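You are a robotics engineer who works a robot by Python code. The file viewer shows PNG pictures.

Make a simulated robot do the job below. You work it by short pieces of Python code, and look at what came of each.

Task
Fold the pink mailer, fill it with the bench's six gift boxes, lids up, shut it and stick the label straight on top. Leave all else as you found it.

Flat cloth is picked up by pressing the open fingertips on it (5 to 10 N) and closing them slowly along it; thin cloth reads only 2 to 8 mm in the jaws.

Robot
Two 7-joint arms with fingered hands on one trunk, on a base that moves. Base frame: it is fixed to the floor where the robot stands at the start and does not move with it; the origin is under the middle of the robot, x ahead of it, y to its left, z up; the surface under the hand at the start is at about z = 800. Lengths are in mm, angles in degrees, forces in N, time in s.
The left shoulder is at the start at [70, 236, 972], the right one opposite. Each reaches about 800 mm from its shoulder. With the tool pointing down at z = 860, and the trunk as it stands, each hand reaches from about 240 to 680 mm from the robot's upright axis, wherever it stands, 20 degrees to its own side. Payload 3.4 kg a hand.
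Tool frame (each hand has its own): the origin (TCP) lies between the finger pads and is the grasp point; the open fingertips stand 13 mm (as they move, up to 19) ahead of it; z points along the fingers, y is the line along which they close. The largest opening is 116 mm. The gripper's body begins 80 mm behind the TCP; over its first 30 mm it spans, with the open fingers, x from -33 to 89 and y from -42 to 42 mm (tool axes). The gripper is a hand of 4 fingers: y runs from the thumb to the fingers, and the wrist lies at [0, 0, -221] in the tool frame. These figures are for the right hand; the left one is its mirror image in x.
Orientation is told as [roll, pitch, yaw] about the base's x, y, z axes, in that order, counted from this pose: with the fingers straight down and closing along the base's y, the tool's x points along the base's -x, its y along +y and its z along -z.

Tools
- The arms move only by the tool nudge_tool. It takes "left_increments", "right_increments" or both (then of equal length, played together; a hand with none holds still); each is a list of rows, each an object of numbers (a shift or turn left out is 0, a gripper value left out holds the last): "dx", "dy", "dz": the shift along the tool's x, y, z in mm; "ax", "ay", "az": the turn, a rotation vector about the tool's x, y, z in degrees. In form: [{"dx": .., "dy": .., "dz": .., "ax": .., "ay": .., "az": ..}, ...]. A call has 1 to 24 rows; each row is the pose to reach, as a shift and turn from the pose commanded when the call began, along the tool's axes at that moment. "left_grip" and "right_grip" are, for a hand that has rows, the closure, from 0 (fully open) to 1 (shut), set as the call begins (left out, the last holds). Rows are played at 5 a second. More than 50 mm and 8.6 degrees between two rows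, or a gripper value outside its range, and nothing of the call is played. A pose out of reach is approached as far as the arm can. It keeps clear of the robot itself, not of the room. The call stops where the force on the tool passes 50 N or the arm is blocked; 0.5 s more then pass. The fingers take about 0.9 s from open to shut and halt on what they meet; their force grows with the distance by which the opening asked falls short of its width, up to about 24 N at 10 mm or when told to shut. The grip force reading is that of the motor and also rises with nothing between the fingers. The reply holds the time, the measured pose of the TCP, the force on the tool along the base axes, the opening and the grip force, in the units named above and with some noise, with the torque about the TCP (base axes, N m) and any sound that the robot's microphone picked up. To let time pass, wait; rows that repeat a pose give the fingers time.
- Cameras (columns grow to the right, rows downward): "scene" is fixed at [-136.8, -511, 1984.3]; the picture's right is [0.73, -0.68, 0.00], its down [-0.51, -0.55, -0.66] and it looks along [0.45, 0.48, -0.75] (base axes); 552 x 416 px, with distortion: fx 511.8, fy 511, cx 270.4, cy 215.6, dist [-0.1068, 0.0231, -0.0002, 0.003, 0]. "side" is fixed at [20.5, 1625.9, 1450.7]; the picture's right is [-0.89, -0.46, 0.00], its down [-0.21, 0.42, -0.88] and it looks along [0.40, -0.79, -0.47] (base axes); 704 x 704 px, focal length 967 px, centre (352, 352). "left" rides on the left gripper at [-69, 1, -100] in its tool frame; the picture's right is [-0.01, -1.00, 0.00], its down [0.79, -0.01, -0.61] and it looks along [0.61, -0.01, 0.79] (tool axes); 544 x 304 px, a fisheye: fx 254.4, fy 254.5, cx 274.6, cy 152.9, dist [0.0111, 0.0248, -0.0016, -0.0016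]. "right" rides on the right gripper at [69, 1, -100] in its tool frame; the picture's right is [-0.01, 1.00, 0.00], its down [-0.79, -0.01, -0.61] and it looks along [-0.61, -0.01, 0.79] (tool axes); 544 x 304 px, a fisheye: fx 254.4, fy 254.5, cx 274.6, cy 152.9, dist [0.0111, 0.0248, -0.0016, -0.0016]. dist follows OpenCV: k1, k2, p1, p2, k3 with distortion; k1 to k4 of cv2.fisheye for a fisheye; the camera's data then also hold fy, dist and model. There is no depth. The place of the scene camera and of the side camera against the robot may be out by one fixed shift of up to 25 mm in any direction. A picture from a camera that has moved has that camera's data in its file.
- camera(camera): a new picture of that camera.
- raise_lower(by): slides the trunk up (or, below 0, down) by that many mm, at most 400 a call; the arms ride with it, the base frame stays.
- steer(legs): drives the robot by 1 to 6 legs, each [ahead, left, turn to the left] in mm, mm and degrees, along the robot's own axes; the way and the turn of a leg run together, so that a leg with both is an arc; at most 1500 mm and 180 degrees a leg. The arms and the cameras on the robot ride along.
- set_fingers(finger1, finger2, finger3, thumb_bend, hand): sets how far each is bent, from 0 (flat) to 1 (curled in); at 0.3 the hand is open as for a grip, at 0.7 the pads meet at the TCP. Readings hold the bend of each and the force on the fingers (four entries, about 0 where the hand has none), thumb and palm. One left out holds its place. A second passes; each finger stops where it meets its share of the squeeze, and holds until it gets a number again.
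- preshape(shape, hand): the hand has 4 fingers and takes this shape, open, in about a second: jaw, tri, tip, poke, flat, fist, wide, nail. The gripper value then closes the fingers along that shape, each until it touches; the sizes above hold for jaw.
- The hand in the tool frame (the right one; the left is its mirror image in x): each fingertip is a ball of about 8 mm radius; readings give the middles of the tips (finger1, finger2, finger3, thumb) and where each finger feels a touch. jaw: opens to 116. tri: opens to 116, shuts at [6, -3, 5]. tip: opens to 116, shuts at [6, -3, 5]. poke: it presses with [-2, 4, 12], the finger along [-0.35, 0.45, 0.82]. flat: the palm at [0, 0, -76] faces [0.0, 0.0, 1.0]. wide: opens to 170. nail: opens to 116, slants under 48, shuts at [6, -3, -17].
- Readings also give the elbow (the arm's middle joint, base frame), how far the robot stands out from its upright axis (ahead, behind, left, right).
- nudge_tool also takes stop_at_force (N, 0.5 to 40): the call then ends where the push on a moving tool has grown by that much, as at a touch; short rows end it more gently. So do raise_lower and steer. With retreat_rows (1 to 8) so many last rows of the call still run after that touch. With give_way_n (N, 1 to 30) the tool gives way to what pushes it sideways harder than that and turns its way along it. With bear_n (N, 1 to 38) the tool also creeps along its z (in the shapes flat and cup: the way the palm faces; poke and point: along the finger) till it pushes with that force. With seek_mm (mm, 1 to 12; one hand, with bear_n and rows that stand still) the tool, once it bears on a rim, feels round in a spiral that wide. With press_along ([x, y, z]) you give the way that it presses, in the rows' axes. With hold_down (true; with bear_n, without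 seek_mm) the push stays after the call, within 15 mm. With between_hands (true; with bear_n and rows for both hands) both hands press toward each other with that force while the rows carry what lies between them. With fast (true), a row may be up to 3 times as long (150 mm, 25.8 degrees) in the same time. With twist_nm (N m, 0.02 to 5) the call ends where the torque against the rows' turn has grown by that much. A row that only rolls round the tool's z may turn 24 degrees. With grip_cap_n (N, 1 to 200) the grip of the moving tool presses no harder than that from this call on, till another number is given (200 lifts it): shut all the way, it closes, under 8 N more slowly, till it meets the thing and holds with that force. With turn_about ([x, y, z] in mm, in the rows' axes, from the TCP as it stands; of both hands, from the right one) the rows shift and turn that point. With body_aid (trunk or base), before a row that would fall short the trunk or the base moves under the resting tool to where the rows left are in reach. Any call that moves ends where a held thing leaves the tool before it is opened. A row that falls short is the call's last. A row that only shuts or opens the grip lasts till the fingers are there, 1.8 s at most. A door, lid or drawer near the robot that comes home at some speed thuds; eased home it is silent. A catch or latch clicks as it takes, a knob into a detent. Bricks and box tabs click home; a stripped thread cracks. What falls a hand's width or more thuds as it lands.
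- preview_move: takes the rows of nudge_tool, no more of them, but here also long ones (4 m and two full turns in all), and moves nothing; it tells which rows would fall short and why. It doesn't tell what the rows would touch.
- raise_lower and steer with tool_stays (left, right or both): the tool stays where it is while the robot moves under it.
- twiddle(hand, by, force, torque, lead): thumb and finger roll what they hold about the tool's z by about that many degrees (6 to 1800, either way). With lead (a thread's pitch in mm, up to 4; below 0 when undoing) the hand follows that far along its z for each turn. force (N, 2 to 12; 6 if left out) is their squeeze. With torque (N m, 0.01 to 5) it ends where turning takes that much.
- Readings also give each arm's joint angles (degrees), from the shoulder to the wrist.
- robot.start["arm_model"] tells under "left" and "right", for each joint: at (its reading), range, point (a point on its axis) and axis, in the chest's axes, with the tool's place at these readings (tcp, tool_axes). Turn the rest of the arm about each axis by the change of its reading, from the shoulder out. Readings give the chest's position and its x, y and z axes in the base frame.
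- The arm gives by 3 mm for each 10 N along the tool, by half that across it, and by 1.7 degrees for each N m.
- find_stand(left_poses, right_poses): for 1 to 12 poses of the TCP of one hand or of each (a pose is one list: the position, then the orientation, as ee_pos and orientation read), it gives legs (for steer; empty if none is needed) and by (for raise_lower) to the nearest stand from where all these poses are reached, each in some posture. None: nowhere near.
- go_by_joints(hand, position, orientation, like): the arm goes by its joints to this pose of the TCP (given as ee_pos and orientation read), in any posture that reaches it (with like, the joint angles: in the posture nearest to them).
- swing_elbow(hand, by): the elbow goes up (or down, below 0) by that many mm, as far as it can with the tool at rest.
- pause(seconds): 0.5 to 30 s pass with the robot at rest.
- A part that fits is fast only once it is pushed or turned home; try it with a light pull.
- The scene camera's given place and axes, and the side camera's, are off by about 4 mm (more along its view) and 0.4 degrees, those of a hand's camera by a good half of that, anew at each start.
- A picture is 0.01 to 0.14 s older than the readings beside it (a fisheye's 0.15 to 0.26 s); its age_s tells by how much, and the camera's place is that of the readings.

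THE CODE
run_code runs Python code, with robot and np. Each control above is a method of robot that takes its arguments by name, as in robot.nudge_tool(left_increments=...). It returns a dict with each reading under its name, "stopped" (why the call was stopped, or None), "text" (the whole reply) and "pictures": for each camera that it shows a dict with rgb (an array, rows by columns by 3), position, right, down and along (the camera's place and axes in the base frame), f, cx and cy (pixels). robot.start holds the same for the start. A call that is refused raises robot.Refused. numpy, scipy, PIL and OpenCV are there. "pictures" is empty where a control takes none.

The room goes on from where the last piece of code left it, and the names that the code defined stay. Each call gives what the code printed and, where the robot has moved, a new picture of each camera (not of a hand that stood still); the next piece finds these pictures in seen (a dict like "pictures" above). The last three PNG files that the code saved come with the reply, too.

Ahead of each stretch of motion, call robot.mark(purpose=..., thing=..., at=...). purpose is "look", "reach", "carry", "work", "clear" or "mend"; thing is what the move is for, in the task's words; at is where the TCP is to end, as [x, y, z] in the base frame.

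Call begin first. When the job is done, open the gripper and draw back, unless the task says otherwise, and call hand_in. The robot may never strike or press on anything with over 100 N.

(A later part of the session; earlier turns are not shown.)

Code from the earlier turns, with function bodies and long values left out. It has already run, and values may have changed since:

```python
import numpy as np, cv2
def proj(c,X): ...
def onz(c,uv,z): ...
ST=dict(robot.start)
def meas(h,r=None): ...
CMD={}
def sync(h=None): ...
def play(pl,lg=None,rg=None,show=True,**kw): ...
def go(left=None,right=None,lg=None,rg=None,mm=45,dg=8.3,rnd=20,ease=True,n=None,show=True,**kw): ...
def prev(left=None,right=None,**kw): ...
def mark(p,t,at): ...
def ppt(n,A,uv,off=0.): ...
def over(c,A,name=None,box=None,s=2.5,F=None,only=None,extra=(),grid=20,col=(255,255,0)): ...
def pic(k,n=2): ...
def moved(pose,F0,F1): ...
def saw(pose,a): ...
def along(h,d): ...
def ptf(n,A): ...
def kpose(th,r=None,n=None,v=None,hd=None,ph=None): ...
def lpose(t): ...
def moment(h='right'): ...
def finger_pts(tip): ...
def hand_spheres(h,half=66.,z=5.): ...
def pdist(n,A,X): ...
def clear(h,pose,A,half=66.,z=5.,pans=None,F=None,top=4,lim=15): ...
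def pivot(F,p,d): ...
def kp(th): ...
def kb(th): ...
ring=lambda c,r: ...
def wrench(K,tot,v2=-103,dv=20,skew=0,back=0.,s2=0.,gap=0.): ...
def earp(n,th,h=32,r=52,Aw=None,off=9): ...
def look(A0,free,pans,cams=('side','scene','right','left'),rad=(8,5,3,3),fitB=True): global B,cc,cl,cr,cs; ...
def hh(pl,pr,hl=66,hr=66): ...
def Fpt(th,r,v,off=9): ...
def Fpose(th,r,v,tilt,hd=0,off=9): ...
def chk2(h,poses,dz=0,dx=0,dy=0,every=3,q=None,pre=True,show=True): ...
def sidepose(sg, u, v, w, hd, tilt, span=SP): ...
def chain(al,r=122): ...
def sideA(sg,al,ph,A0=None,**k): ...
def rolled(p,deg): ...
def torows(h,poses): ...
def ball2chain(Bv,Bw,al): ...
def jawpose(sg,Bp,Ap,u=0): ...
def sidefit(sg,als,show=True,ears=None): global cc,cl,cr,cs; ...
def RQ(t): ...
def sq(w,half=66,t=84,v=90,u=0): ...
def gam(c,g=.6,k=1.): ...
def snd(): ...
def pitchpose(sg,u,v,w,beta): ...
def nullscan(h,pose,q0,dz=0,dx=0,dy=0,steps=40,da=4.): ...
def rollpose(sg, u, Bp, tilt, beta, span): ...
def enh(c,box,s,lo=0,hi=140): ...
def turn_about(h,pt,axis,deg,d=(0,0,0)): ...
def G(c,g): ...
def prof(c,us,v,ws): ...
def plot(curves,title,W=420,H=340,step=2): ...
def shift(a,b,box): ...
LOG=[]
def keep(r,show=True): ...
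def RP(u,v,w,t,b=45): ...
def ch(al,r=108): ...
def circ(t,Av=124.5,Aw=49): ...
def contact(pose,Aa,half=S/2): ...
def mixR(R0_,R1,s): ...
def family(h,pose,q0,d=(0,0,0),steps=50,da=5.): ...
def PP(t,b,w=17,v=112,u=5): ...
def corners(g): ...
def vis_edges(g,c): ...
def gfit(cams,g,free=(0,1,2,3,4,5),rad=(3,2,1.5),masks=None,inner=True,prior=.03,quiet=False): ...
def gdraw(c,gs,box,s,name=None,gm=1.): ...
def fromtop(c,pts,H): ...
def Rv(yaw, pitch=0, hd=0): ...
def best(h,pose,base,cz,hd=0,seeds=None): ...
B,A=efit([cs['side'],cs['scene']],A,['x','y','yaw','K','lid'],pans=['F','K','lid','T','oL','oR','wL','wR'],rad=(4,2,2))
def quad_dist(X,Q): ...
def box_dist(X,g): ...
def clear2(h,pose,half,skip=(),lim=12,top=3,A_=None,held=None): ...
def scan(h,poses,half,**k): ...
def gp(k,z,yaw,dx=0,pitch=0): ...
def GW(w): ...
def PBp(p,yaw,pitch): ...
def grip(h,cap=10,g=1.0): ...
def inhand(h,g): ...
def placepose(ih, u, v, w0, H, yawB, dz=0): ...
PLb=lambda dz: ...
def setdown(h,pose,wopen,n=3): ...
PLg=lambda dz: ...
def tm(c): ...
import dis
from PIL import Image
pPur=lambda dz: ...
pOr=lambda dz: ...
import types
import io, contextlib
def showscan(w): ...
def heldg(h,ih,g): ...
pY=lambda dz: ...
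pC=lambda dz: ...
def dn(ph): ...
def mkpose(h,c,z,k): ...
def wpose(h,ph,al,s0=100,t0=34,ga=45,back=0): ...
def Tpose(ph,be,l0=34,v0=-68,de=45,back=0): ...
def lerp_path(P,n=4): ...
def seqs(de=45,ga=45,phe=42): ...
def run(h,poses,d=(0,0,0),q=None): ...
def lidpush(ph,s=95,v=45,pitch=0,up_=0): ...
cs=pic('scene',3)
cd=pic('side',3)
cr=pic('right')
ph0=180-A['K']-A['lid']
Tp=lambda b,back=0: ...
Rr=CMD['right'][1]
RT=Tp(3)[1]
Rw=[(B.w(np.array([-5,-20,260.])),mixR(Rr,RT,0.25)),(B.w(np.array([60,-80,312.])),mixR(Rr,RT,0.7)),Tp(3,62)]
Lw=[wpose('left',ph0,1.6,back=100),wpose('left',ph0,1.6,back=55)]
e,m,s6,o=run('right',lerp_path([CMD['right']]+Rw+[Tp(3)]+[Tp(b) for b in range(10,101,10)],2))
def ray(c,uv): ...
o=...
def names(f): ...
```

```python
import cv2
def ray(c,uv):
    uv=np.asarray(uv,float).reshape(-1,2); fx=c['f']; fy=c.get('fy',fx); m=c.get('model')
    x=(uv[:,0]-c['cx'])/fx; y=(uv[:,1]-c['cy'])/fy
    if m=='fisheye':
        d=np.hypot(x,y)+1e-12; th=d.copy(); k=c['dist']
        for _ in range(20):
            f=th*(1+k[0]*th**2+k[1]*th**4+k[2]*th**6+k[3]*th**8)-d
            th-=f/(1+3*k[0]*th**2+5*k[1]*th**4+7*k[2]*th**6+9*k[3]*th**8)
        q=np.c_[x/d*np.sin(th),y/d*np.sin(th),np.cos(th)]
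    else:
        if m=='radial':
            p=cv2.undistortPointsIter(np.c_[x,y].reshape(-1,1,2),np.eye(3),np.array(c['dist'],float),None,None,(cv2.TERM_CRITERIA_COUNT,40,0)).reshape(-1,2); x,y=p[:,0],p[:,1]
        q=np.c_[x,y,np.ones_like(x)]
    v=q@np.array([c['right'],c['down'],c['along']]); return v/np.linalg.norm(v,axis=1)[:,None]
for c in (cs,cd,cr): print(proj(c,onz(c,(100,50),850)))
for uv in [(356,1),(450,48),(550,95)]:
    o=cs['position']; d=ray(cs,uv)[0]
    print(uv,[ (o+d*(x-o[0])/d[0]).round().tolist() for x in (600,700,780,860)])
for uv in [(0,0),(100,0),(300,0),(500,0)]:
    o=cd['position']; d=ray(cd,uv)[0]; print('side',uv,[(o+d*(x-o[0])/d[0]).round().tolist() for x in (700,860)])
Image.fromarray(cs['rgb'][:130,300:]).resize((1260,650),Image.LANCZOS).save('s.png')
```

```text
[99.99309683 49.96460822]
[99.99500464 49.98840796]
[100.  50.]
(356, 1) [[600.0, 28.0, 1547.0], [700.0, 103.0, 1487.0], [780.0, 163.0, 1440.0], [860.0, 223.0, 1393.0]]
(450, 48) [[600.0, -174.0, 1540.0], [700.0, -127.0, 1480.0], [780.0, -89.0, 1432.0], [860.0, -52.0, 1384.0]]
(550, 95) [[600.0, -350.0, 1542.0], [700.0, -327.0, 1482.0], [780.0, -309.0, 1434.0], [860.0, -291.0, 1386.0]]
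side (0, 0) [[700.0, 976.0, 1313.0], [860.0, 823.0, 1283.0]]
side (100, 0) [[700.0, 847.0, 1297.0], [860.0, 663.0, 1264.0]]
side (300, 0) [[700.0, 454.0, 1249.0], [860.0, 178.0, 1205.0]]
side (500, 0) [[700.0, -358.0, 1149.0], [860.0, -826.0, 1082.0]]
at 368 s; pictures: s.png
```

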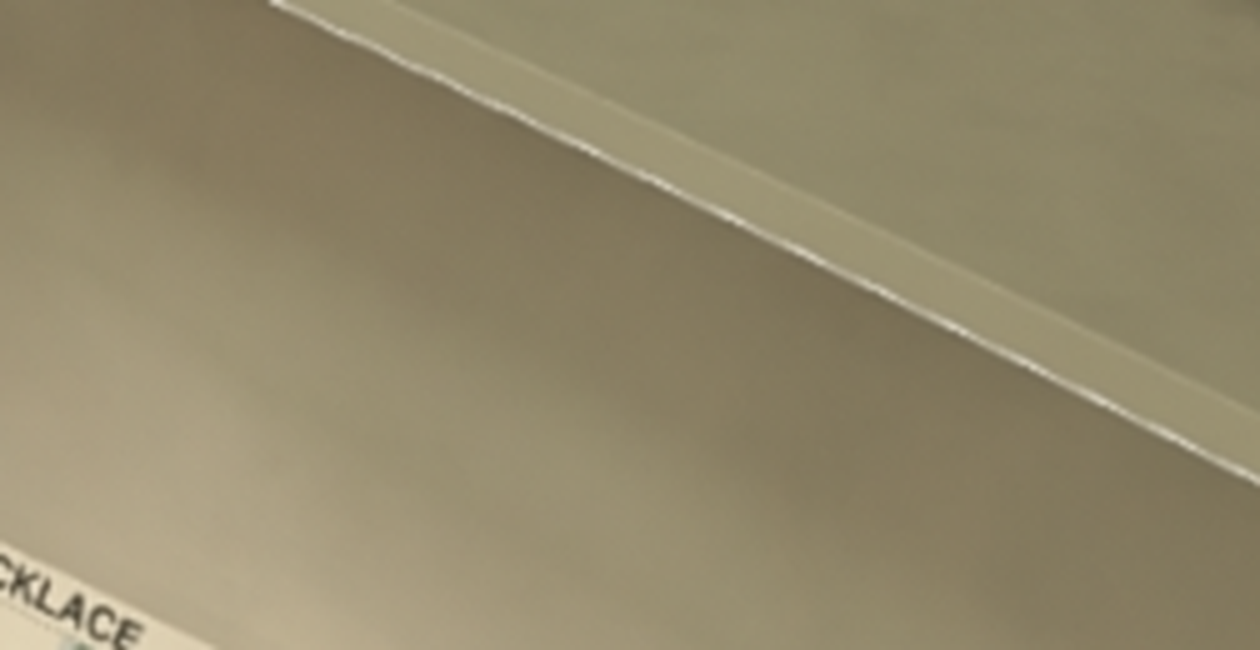

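```python
mark('reach','left wing and tuck flap of the mailer lid',Rw[-1][0])
r=go(left=Lw,right=Rw,lg=GW(36),rg=GW(36),mm=30,dg=7.5,show=False); sync()
print(r['stopped'],B.l(CMD['left'][0]),B.l(CMD['right'][0]),ST['left_joint angles'],ST['right_joint angles'],ST['chest position'])
cs=pic('scene',3); cd=pic('side',3); cr=pic('right'); cl=pic('left')
over(cr,A,'o1.png',s=2); over(cl,A,'o2.png',s=2); over(cd,A,'o3.png',box=(100,150,420,520),s=3)
```

```text
None [106.92950798 181.41688538 211.5       ] [127.41257184 -92.69849925 304.9       ] [54.9, 45.1, -57.7, 68.7, 111.6, -79.8, -156.0] [79.9, 11.6, -61.6, 43.2, 86.9, -101.6, -152.6] [81.7, 768.9, 1304.4]
at 372 s; pictures: scene, right, left, side, o1.png, o2.png, o3.png
```

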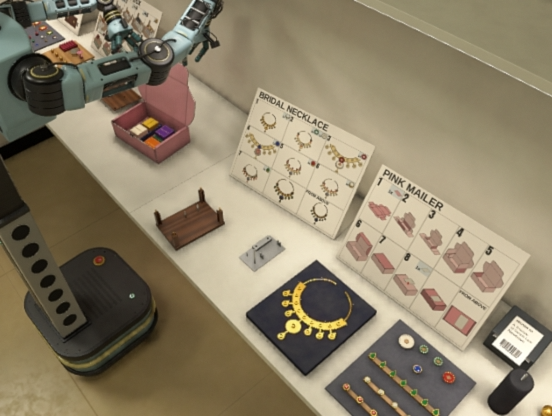

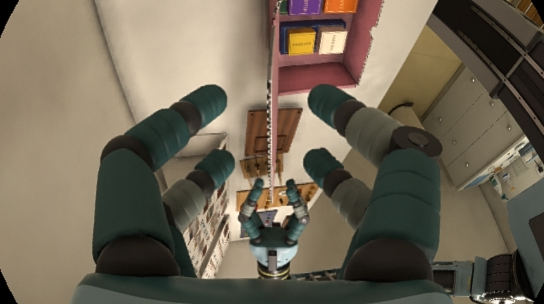

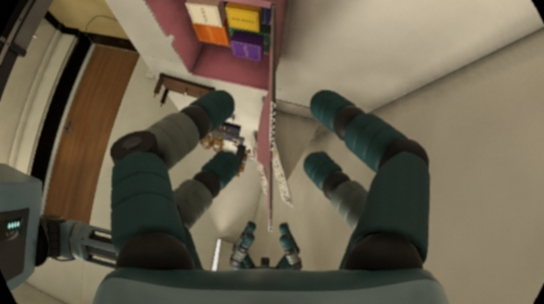

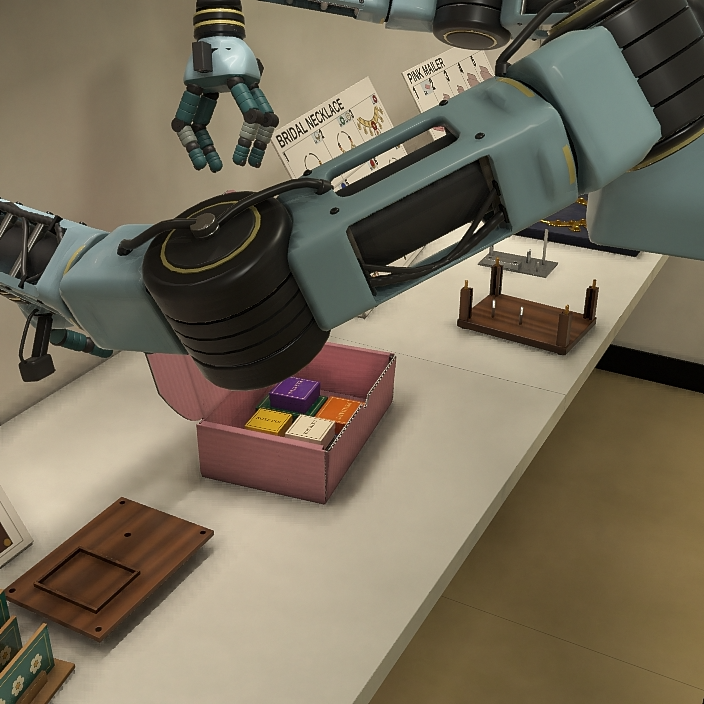

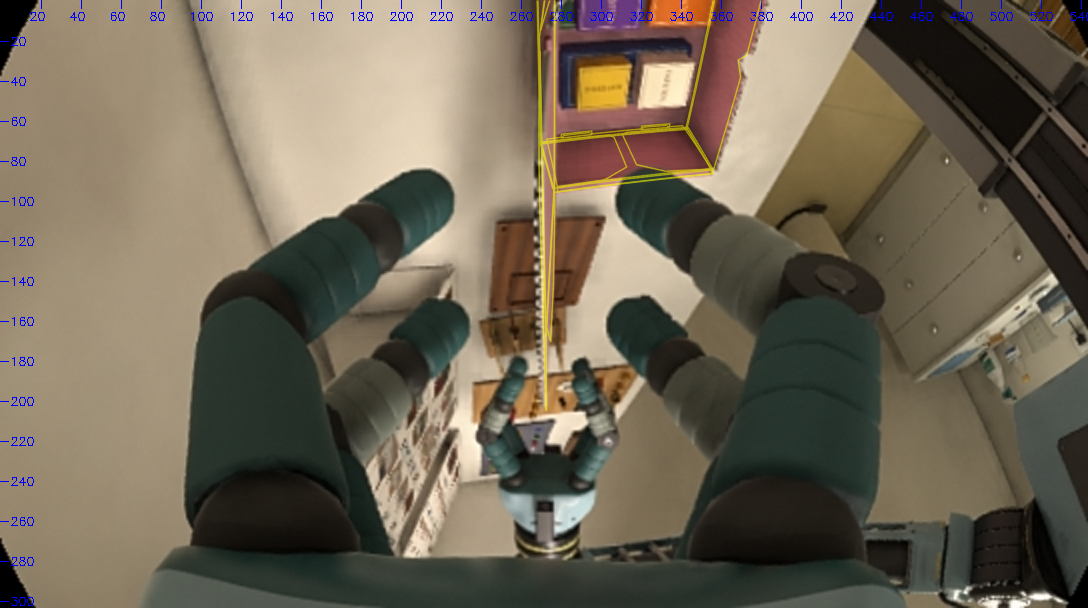

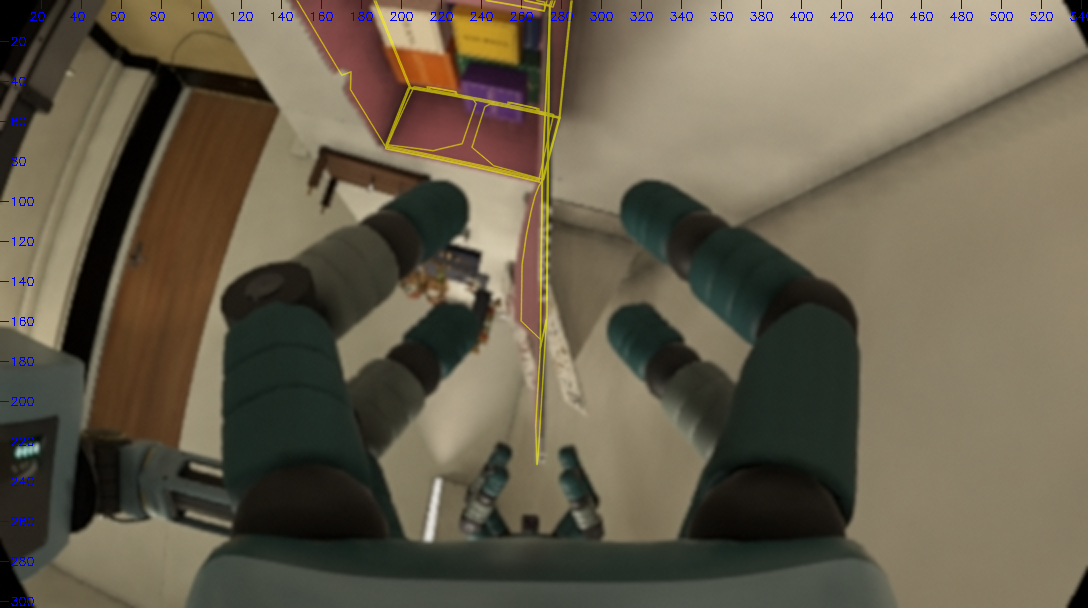

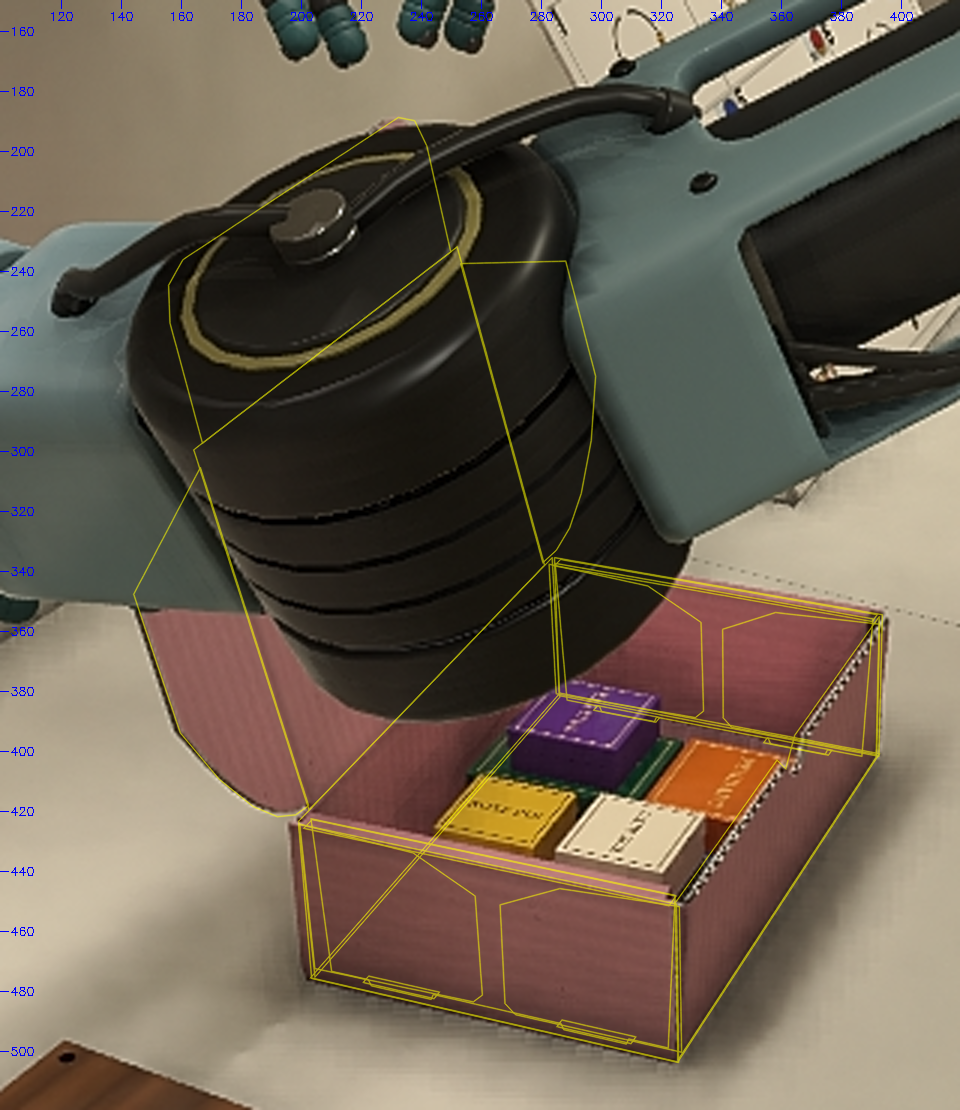

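```python
A['T']=1.7
mark('reach','left wing and tuck flap of the mailer lid',Tp(1.7)[0])
r=go(left=[wpose('left',ph0,1.6)],right=[Tp(1.7)],n=4,show=False)
print(r['stopped'],[np.round(CMD[h][1].T@(meas(h)[0]-CMD[h][0]),1) for h in ('left','right')])
tL,tR=CMD['left'],CMD['right']; sync()
mark('work','pinch the left wing and the tuck flap',tR[0])
r=play({'left':[tL]*3,'right':[tR]*3},lg=1,rg=1,show=False,grip_cap_n=14)
for h in ('left','right'): print(h,ST[h+'_gripper_width'],ST[h+'_finger forces'],ST[h+'_fingertips'],ST[h+'_force'],np.round(CMD[h][1].T@(meas(h)[0]-CMD[h][0]),1))
cr=pic('right'); cl=pic('left')
over(cr,A,'o1.png',s=2); over(cl,A,'o2.png',s=2)
```

```text
None [array([-2. , -1.2, -0.4]), array([-2. , -0.9, -0.2])]
left 7.6 [0.0, 0.0, 0.0, 0.1, 0.0, 0.0] [[-19.0, 11.7, 5.1], [19.6, 11.8, 5.2], [19.2, -12.6, 5.2], [-19.1, -11.9, 4.0]] [0.3, -0.4, -0.9] [0.7 0.7 1.4]
right 4.2 [0.0, 0.0, 0.0, 0.0, 0.0, 0.0] [[19.3, 11.6, 4.9], [-18.3, 13.2, 5.1], [-19.0, -12.8, 5.2], [18.7, -9.6, 5.0]] [-0.2, -0.1, -0.4] [0.5 0.7 0. ]
at 374 s; pictures: scene, right, left, side, o1.png, o2.png
```

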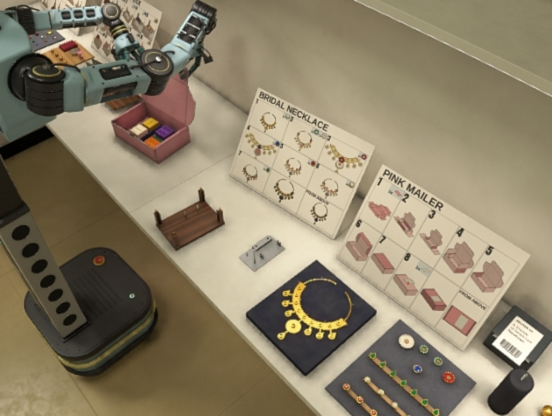

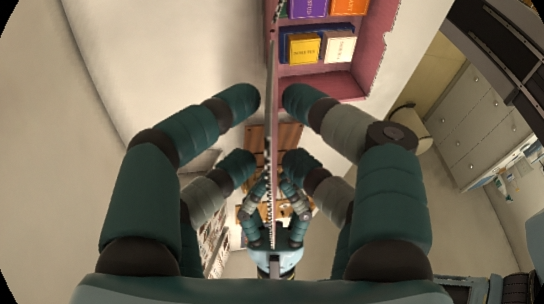

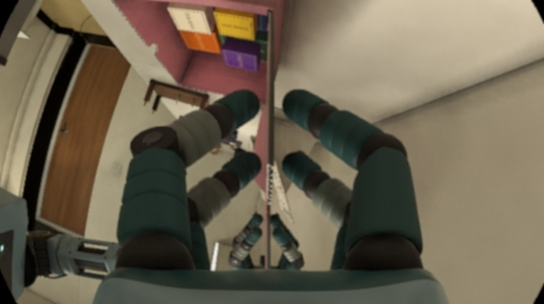

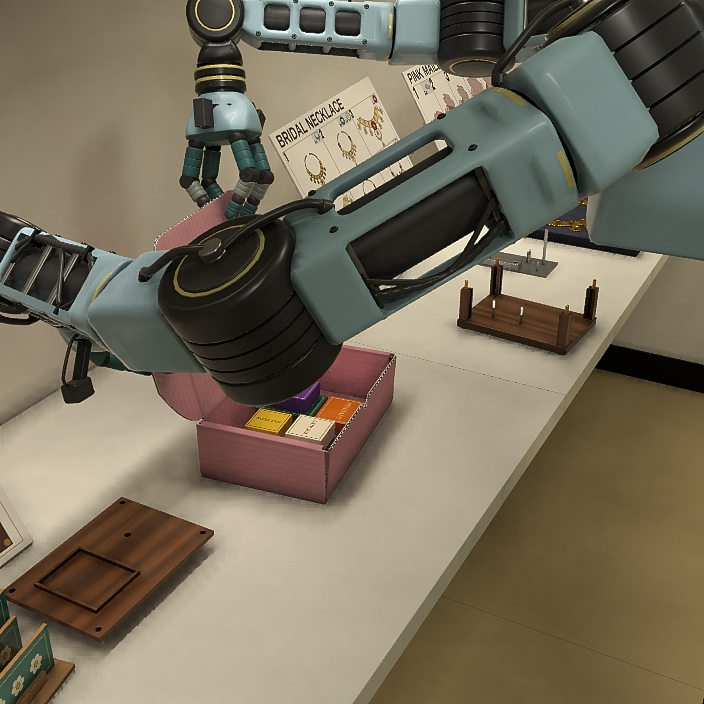

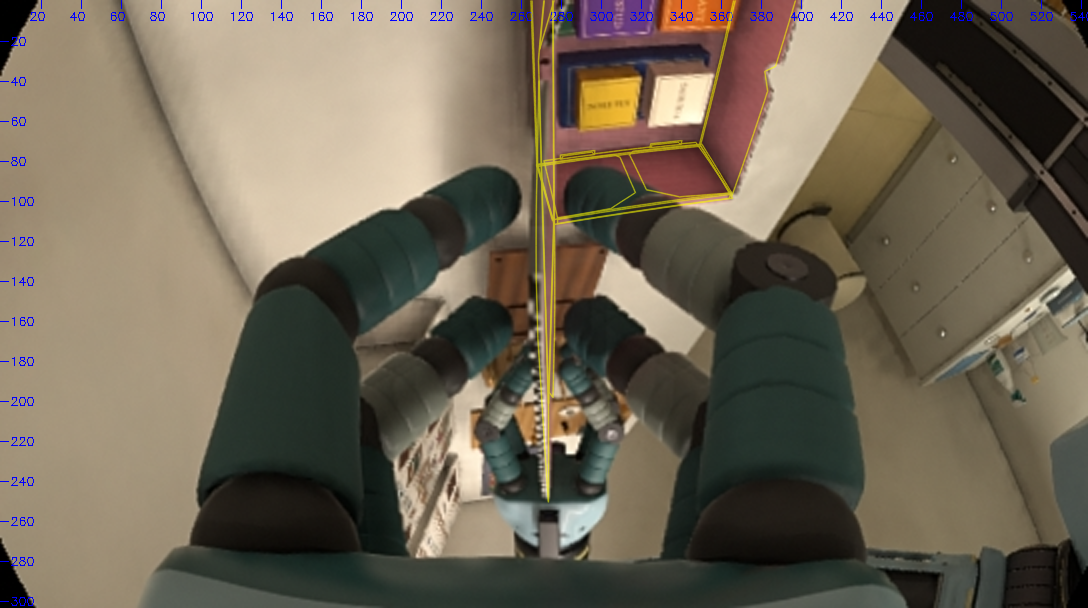

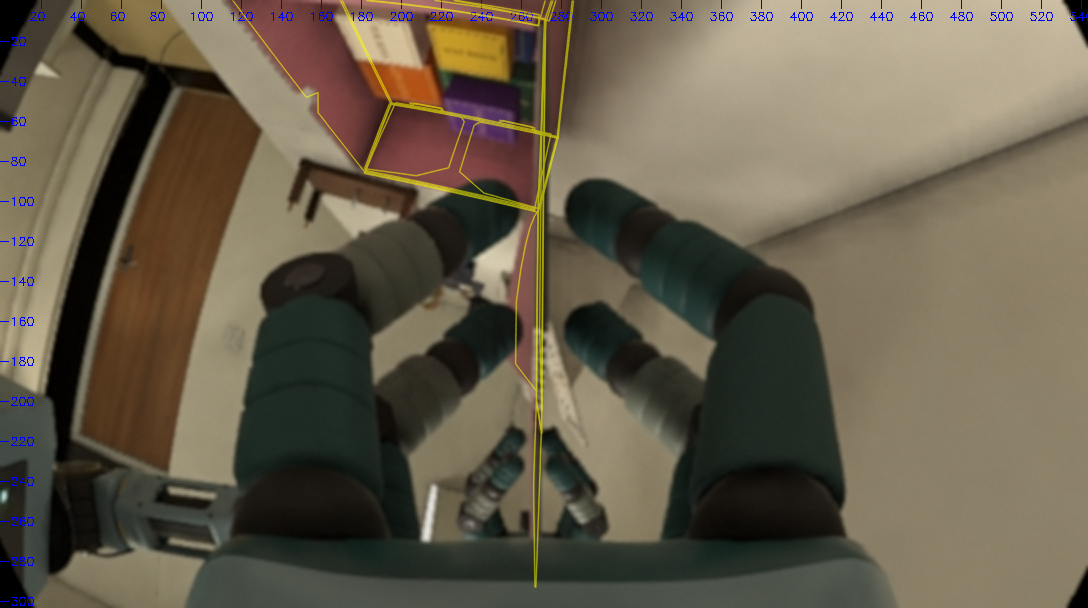

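```python
r=robot.camera(camera='right'); print([k for k in r.keys()])
for h in ('left','right'): print(h,r.get(h+'_gripper_width'),r.get(h+'_finger forces'),r.get(h+'_fingertips'),r.get(h+'_force'))
cr=pic('right'); cl=pic('left')
Image.fromarray(np.vstack([cr['rgb'],cl['rgb']])).resize((1088,1216),Image.LANCZOS).save('h.png')
```

```text
['stopped', 'text', 'taken', 'pictures']
left None None None None
right None None None None
at 374 s; pictures: h.png
```

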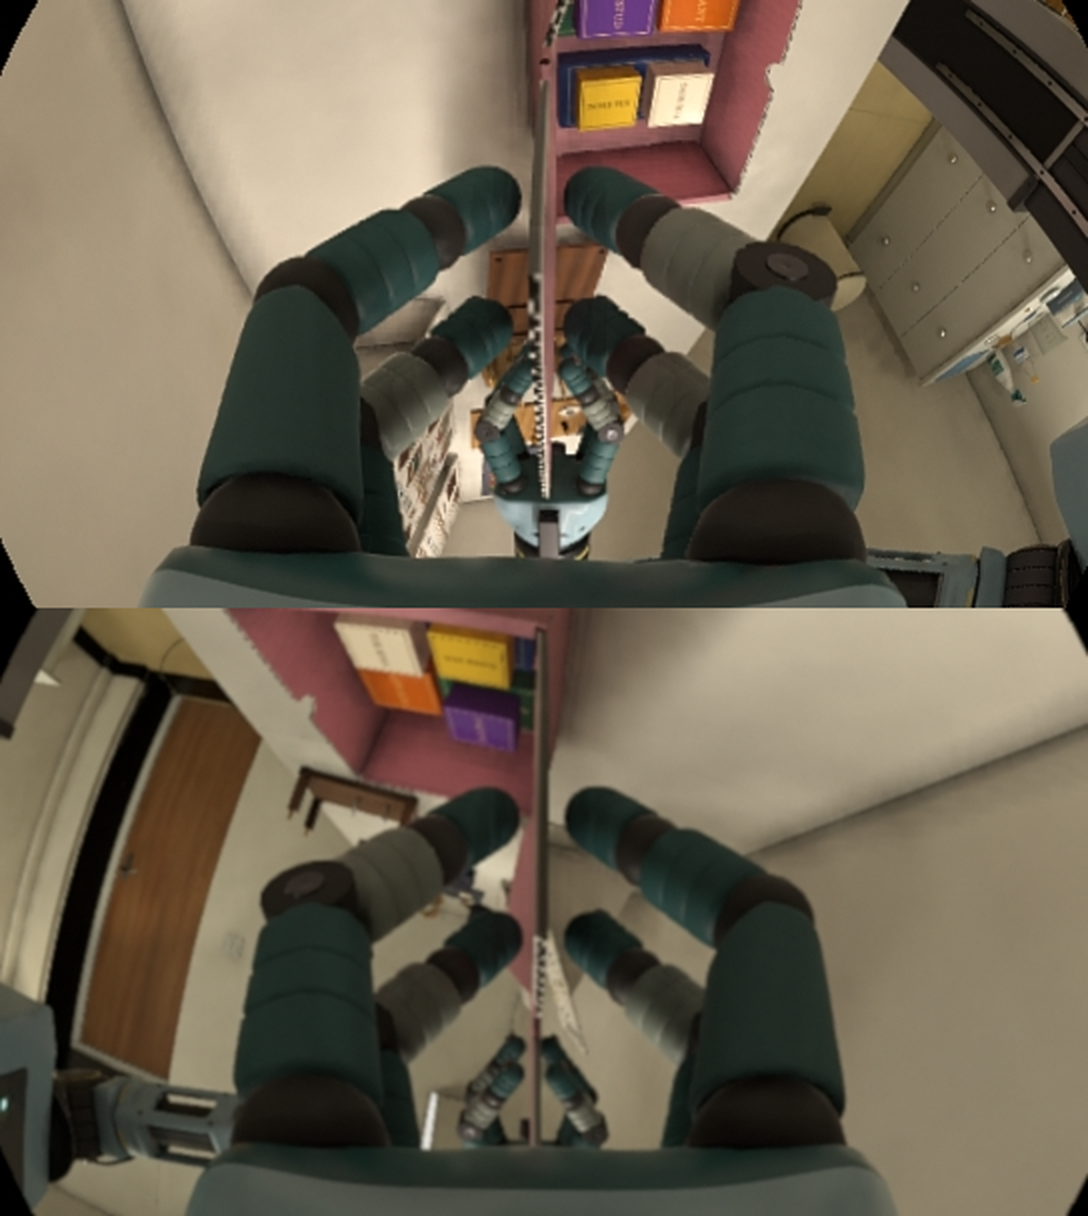

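```python
print({k:v for k,v in ST.items() if 'grip' in k or 'bend' in k})
print(ST.get('text','')[:1500])
print(type(LOG),len(LOG))
for e in LOG:
    try:
        for h in ('left','right'):
            if e.get(h+'_gripper_width',99)<6 and max(e.get(h+'_finger forces',[0]))>2: print(e.get('t'),h,e[h+'_gripper_width'],e[h+'_finger forces'],[v for k,v in e.items() if k.startswith(h) and 'grip' in k and 'width' not in k]); break
    except Exception as ex: print(ex); break
```

```text
{'left_gripper_width': 7.6, 'left_bend': [0.67, 0.67, 0.67, 0.68], 'right_gripper_width': 4.2, 'right_bend': [0.67, 0.67, 0.67, 0.7]}
t: 374.2
left_ee_pos: [601.7, 930.7, 970.5]
left_orientation: [18.8, 43.4, 111.8]
left_force: [0.3, -0.4, -0.9]
left_mean force: [0.11, -0.16, -0.17]
left_torque: [-0.02, -0.01, 0.01]
left_gripper_width: 7.6
left_finger_force: 0.1
left_shape: jaw
left_bend: [0.67, 0.67, 0.67, 0.68]
left_finger forces: [0.0, 0.0, 0.0, 0.1, 0.0, 0.0]
left_fingertips: [[-19.0, 11.7, 5.1], [19.6, 11.8, 5.2], [19.2, -12.6, 5.2], [-19.1, -11.9, 4.0]]
left_joint angles: [51.1, 40.8, -58.6, 68.6, 108.9, -73.8, -155.7]
left_elbow: [320.7, 1170.0, 1175.3]
right_ee_pos: [645.3, 722.7, 1048.2]
right_orientation: [12.7, -19.6, 92.3]
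right_force: [-0.2, -0.1, -0.4]
right_mean force: [-0.01, -0.11, -0.09]
right_torque: [-0.03, 0.0, -0.02]
right_gripper_width: 4.2
right_finger_force: 0.0
right_shape: jaw
right_bend: [0.67, 0.67, 0.67, 0.7]
right_finger forces: [0.0, 0.0, 0.0, 0.0, 0.0, 0.0]
right_fingertips: [[19.3, 11.6, 4.9], [-18.3, 13.2, 5.1], [-19.0, -12.8, 5.2], [18.7, -9.6, 5.0]]
right_joint angles: [73.5, 10.6, -62.5, 46.0, 84.6, -96.5, -150.6]
right_elbow: [419.8, 511.7, 1240.7]
left joints allow a turn about the tool's z of: [10.0, -350.0]
right joints allow a turn about the tool's z of: [320.0, -20.0]
trunk travel left (down, up): [-811.0, 129.0]
robot x, y, heading: [77.9, 767.3, 1.6]
stands out: [671.0, 263.0, 470.0, 337.0]
chest position: [81.6, 768.8, 1304.4]
chest axes: [[0.9997, 0.0251, -0.0035], [-0.0251, 0.9997, -0.0007], [0.0034, 0.0008, 1.0]]
<class 'list'> 56
'str' object has no attribute 'get'
at 374 s; pictures: none, as the robot has not moved
```

```python
r=play({'left':[CMD['left']],'right':[CMD['right']]},lg=1,rg=1,show=False,grip_cap_n=14)
for h in ('left','right'): print(h,ST[h+'_gripper_width'],ST[h+'_finger_force'],ST[h+'_finger forces'],ST[h+'_fingertips'],ST[h+'_force'],np.round(CMD[h][1].T@(meas(h)[0]-CMD[h][0]),1))
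cr=pic('right'); cl=pic('left')
Image.fromarray(np.vstack([cr['rgb'],cl['rgb']])).resize((1088,1216),Image.LANCZOS).save('h.png')
```

```text
left 0.6 14.3 [13.5, 12.3, 12.2, 0.0, 13.8, 0.0] [[-19.1, 6.9, 3.9], [18.9, 7.5, 4.2], [18.8, -5.9, 4.1], [-19.1, -6.3, 4.3]] [-0.5, -2.2, 0.3] [1.1 0.9 1.1]
right 0.3 13.0 [13.6, 13.2, 11.7, 0.1, 15.4, 0.1] [[19.4, 7.9, 4.6], [-18.2, 8.0, 5.1], [-19.5, -6.2, 3.7], [18.5, -5.3, 5.3]] [-0.9, 2.1, -0.1] [0.3 0.6 0.2]
at 376 s; pictures: scene, left, side, h.png
```

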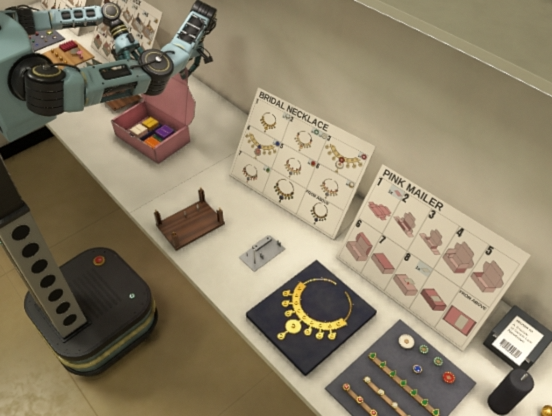

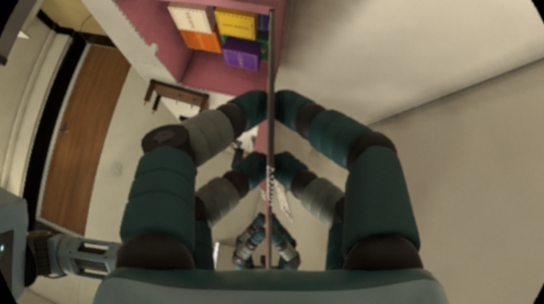

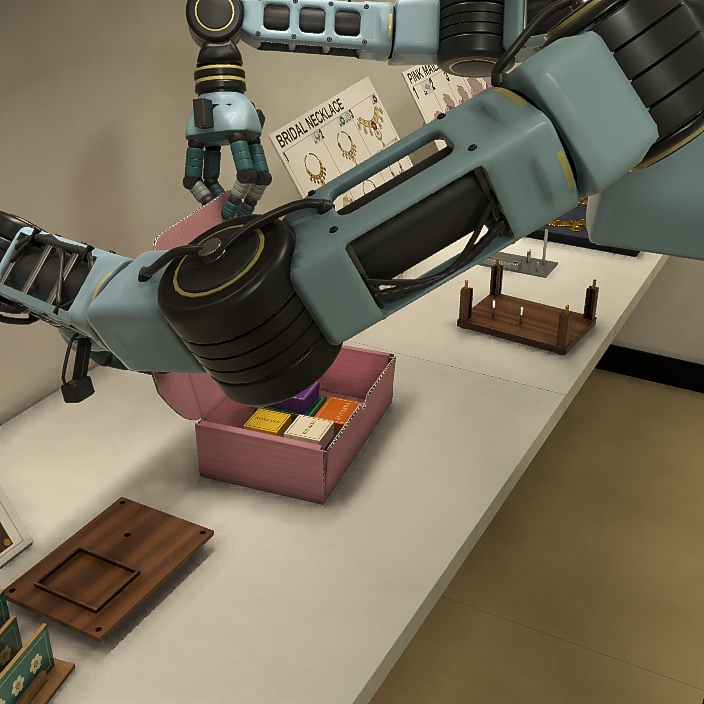

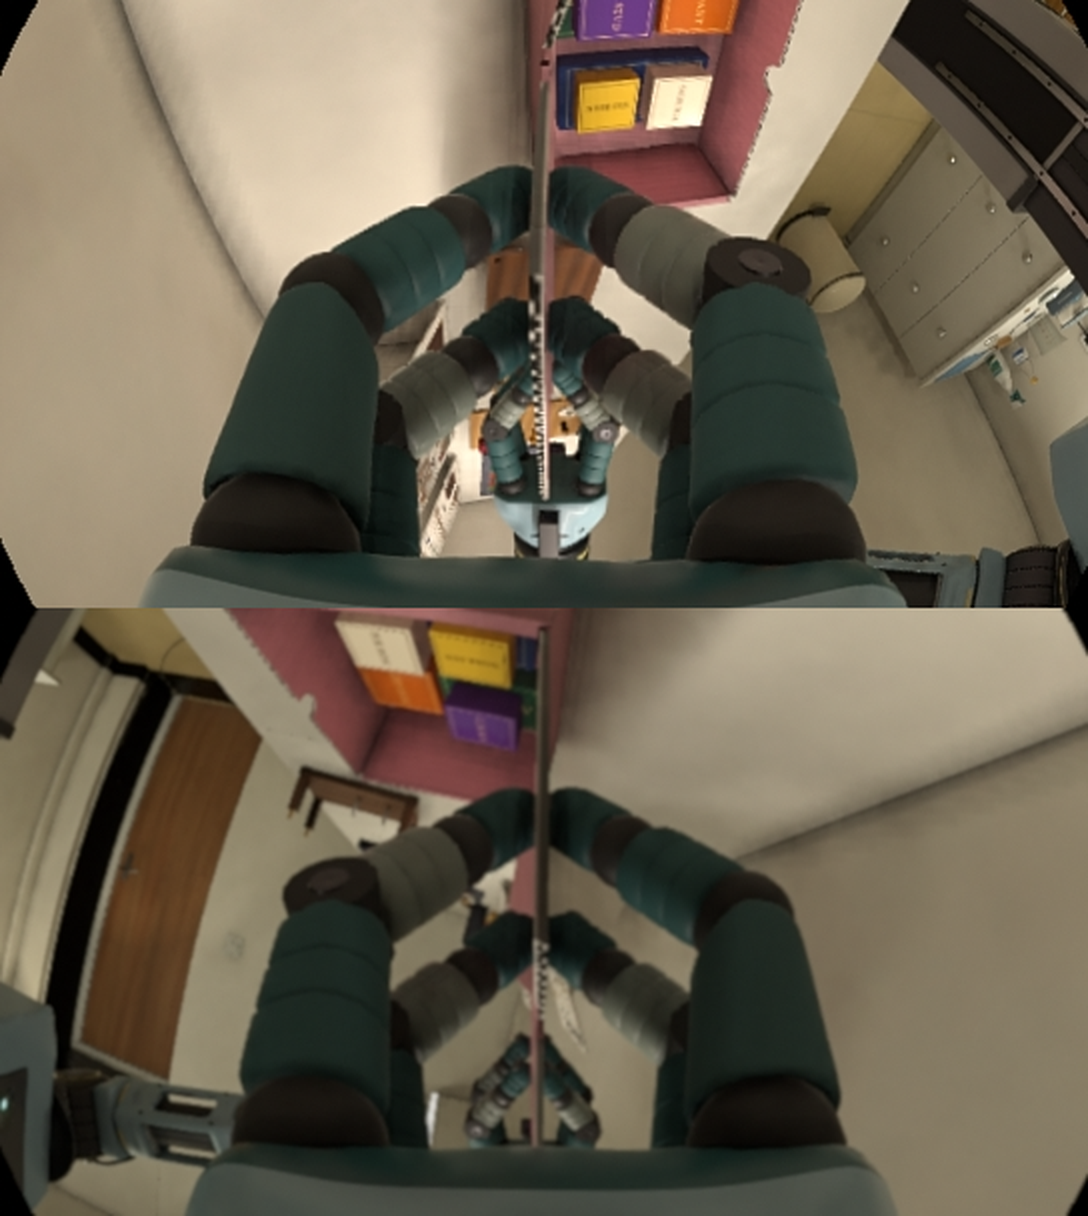

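```python
P=[Tp(b) for b in np.r_[5,np.linspace(11,100,14),104]]
mark('work','fold the tuck flap',P[-1][0])
r=play({'right':P},show=False)
for h in ('left','right'): print(h,ST[h+'_gripper_width'],ST[h+'_finger forces'],ST[h+'_fingertips'],ST[h+'_force'],ST[h+'_torque'],np.round(CMD[h][1].T@(meas(h)[0]-CMD[h][0]),1),ST[h+'_joint angles'])
A['T']=102
cs=pic('scene',3); cd=pic('side',3); cr=pic('right'); cl=pic('left')
over(cr,A,'o1.png',s=2); over(cl,A,'o2.png',s=2); over(cd,A,'o3.png',box=(100,150,420,520),s=3)
```

```text
left 0.7 [13.7, 11.9, 13.1, 0.1, 12.9, 0.0] [[-19.1, 6.9, 3.9], [18.9, 7.5, 4.2], [18.8, -5.9, 4.1], [-19.1, -6.3, 4.3]] [-0.5, -1.6, -0.1] [-0.02, 0.08, 0.02] [1.  1.3 1.4] [51.2, 40.5, -58.6, 67.9, 108.9, -74.0, -155.9]
right 0.3 [11.5, 12.1, 13.2, 0.0, 16.7, 0.1] [[18.9, 7.2, 3.9], [-19.2, 4.6, 4.2], [-18.7, -7.3, 3.7], [19.4, -6.2, 4.3]] [-0.8, 2.5, 6.7] [-0.06, -0.09, 0.03] [ 0.6 -2.3  0. ] [10.2, 37.9, -54.0, 106.2, -77.6, -28.5, -70.3]
at 380 s; pictures: scene, right, side, o1.png, o2.png, o3.png
```

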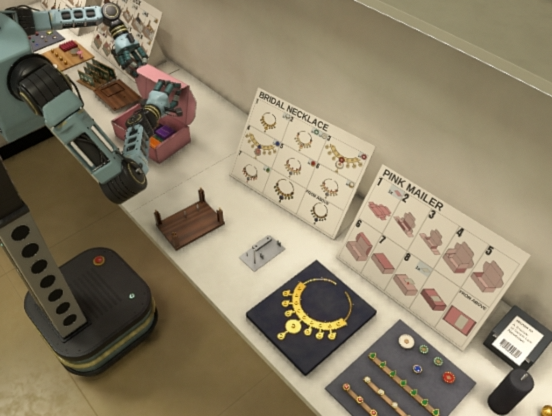

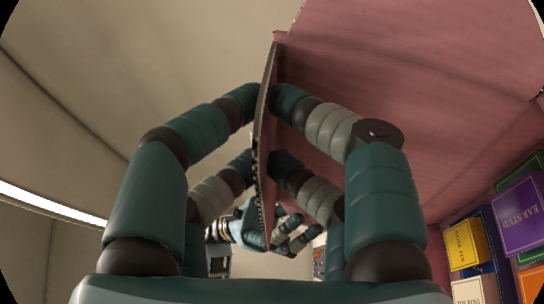

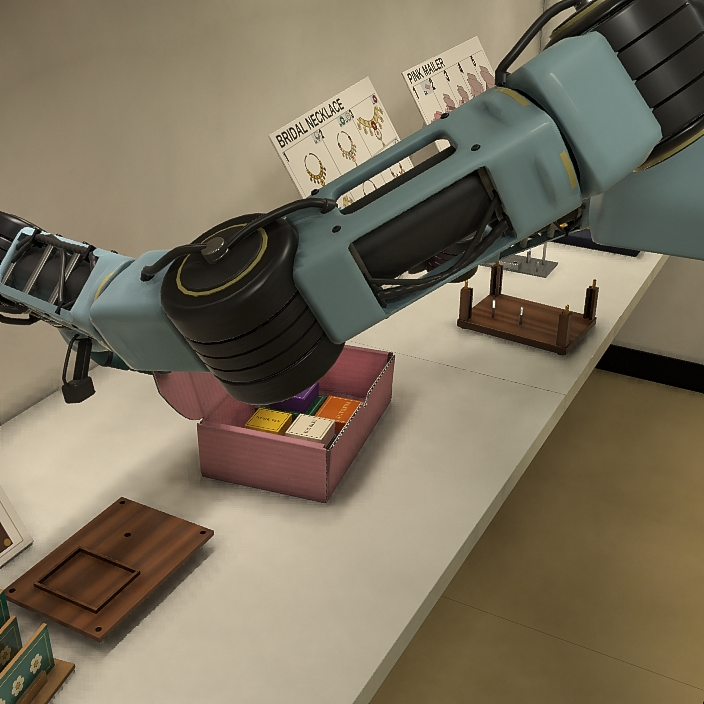

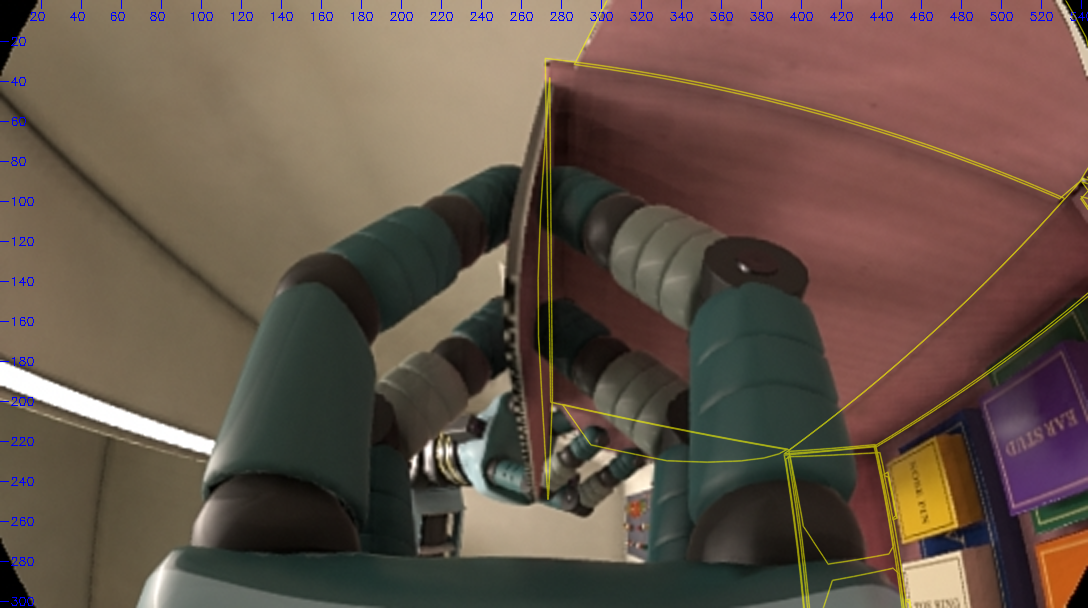

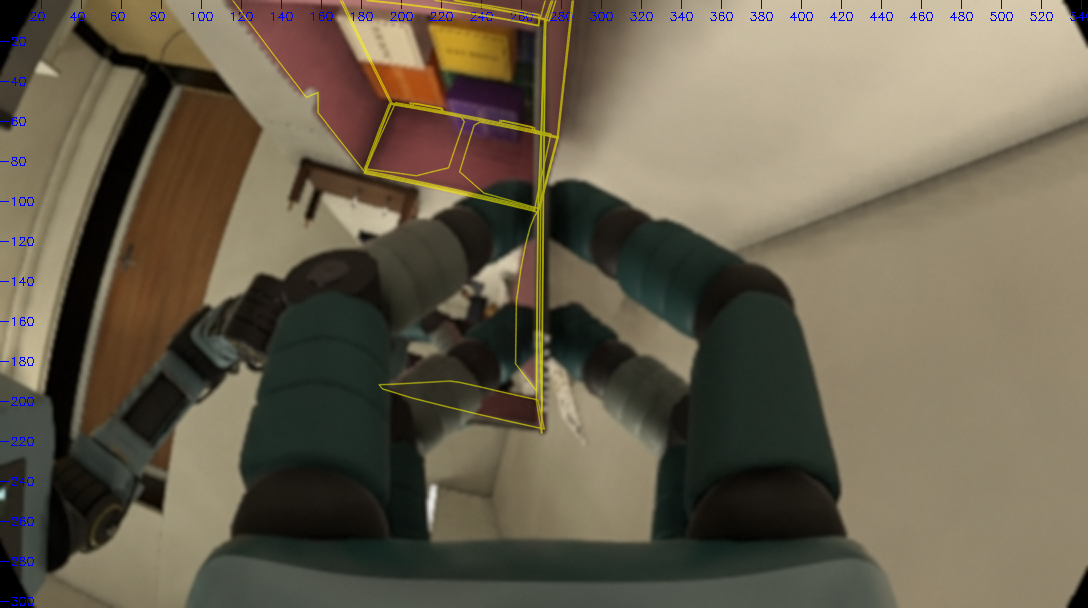

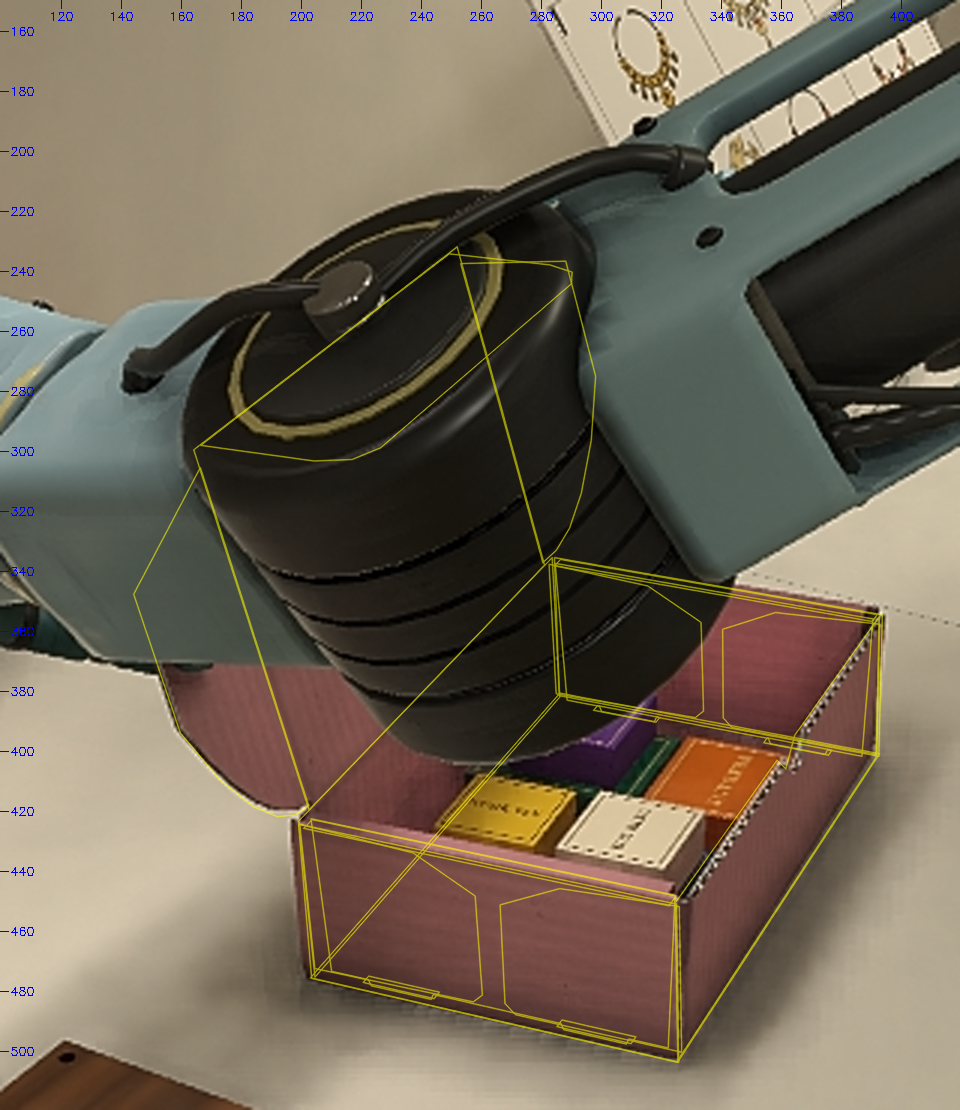

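```python
print(ST['right_elbow'],ST['left_elbow'],ST['chest position'])
for b in (96,98):
    A['T']=b; print(b,proj(cr,B.w(ppt('T',A,[(333,-100),(350,-83),(350,0)]))).round(1).tolist())
A['T']=55; A['wR']=17
P1=[Tp(b) for b in (98,90,82,74,66,60)]
wR0=lambda back: wpose('right',ph0,17,back=back)
def mid(a,b,s,off=(0,0,0)): return (a[0]+(b[0]-a[0])*s+B.R@np.array(off,float),mixR(a[1],b[1],s))
P2=[Tp(58,back=55),mid(Tp(58,back=55),wR0(60),0.5,(-15,-35,15)),wR0(60)]
sv=CMD['right']; CMD['right']=P1[-1]
showscan(scan('right',lerp_path([P1[-1]]+P2+[wR0(0)],3),26,lim=25)); CMD['right']=sv
prev(right=P1+P2+[wR0(0)])
e,m,s6,o=run('right',lerp_path([CMD['right']]+P1+P2+[wR0(0)],3)); print(e,m,s6,[x[2].round().astype(int).tolist() for x in o[2::3]])
```

```text
[215.0, 386.3, 1083.8] [319.4, 1164.7, 1177.2] [81.0, 768.3, 1304.4]
96 [[254.7, 103.1], [249.7, 165.9], [261.2, 225.6]]
98 [[258.9, 103.5], [255.2, 166.5], [264.3, 226.0]]
{'T': (12.7, 'f3_0', 0), 'wR': (16.7, 'th_0', 11), 'lid': (23.5, 'f3_0', 11)}
16 rows; every row is in reach
right fingertips at the last pose, as now bent (base frame): [[614.0, 639.0, 960.0], [627.0, 666.0, 984.0], [639.0, 663.0, 981.0], [627.0, 637.0, 957.0]]
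6.433896406647278e-13 16.28936527138636 29.09957550611332 [[14, 41, -57, 111, -56, -31, -85], [24, 45, -64, 116, -34, -36, -95], [35, 48, -70, 119, -15, -41, -100], [45, 49, -76, 120, 2, -45, -104], [55, 49, -80, 119, 19, -48, -108], [62, 48, -82, 117, 31, -49, -111], [67, 56, -82, 128, 39, -53, -111], [68, 64, -76, 109, 91, -52, -138], [58, 44, -61, 70, 108, -76, -148], [50, 36, -54, 68, 99, -74, -147]]
at 380 s; pictures: scene, side
```

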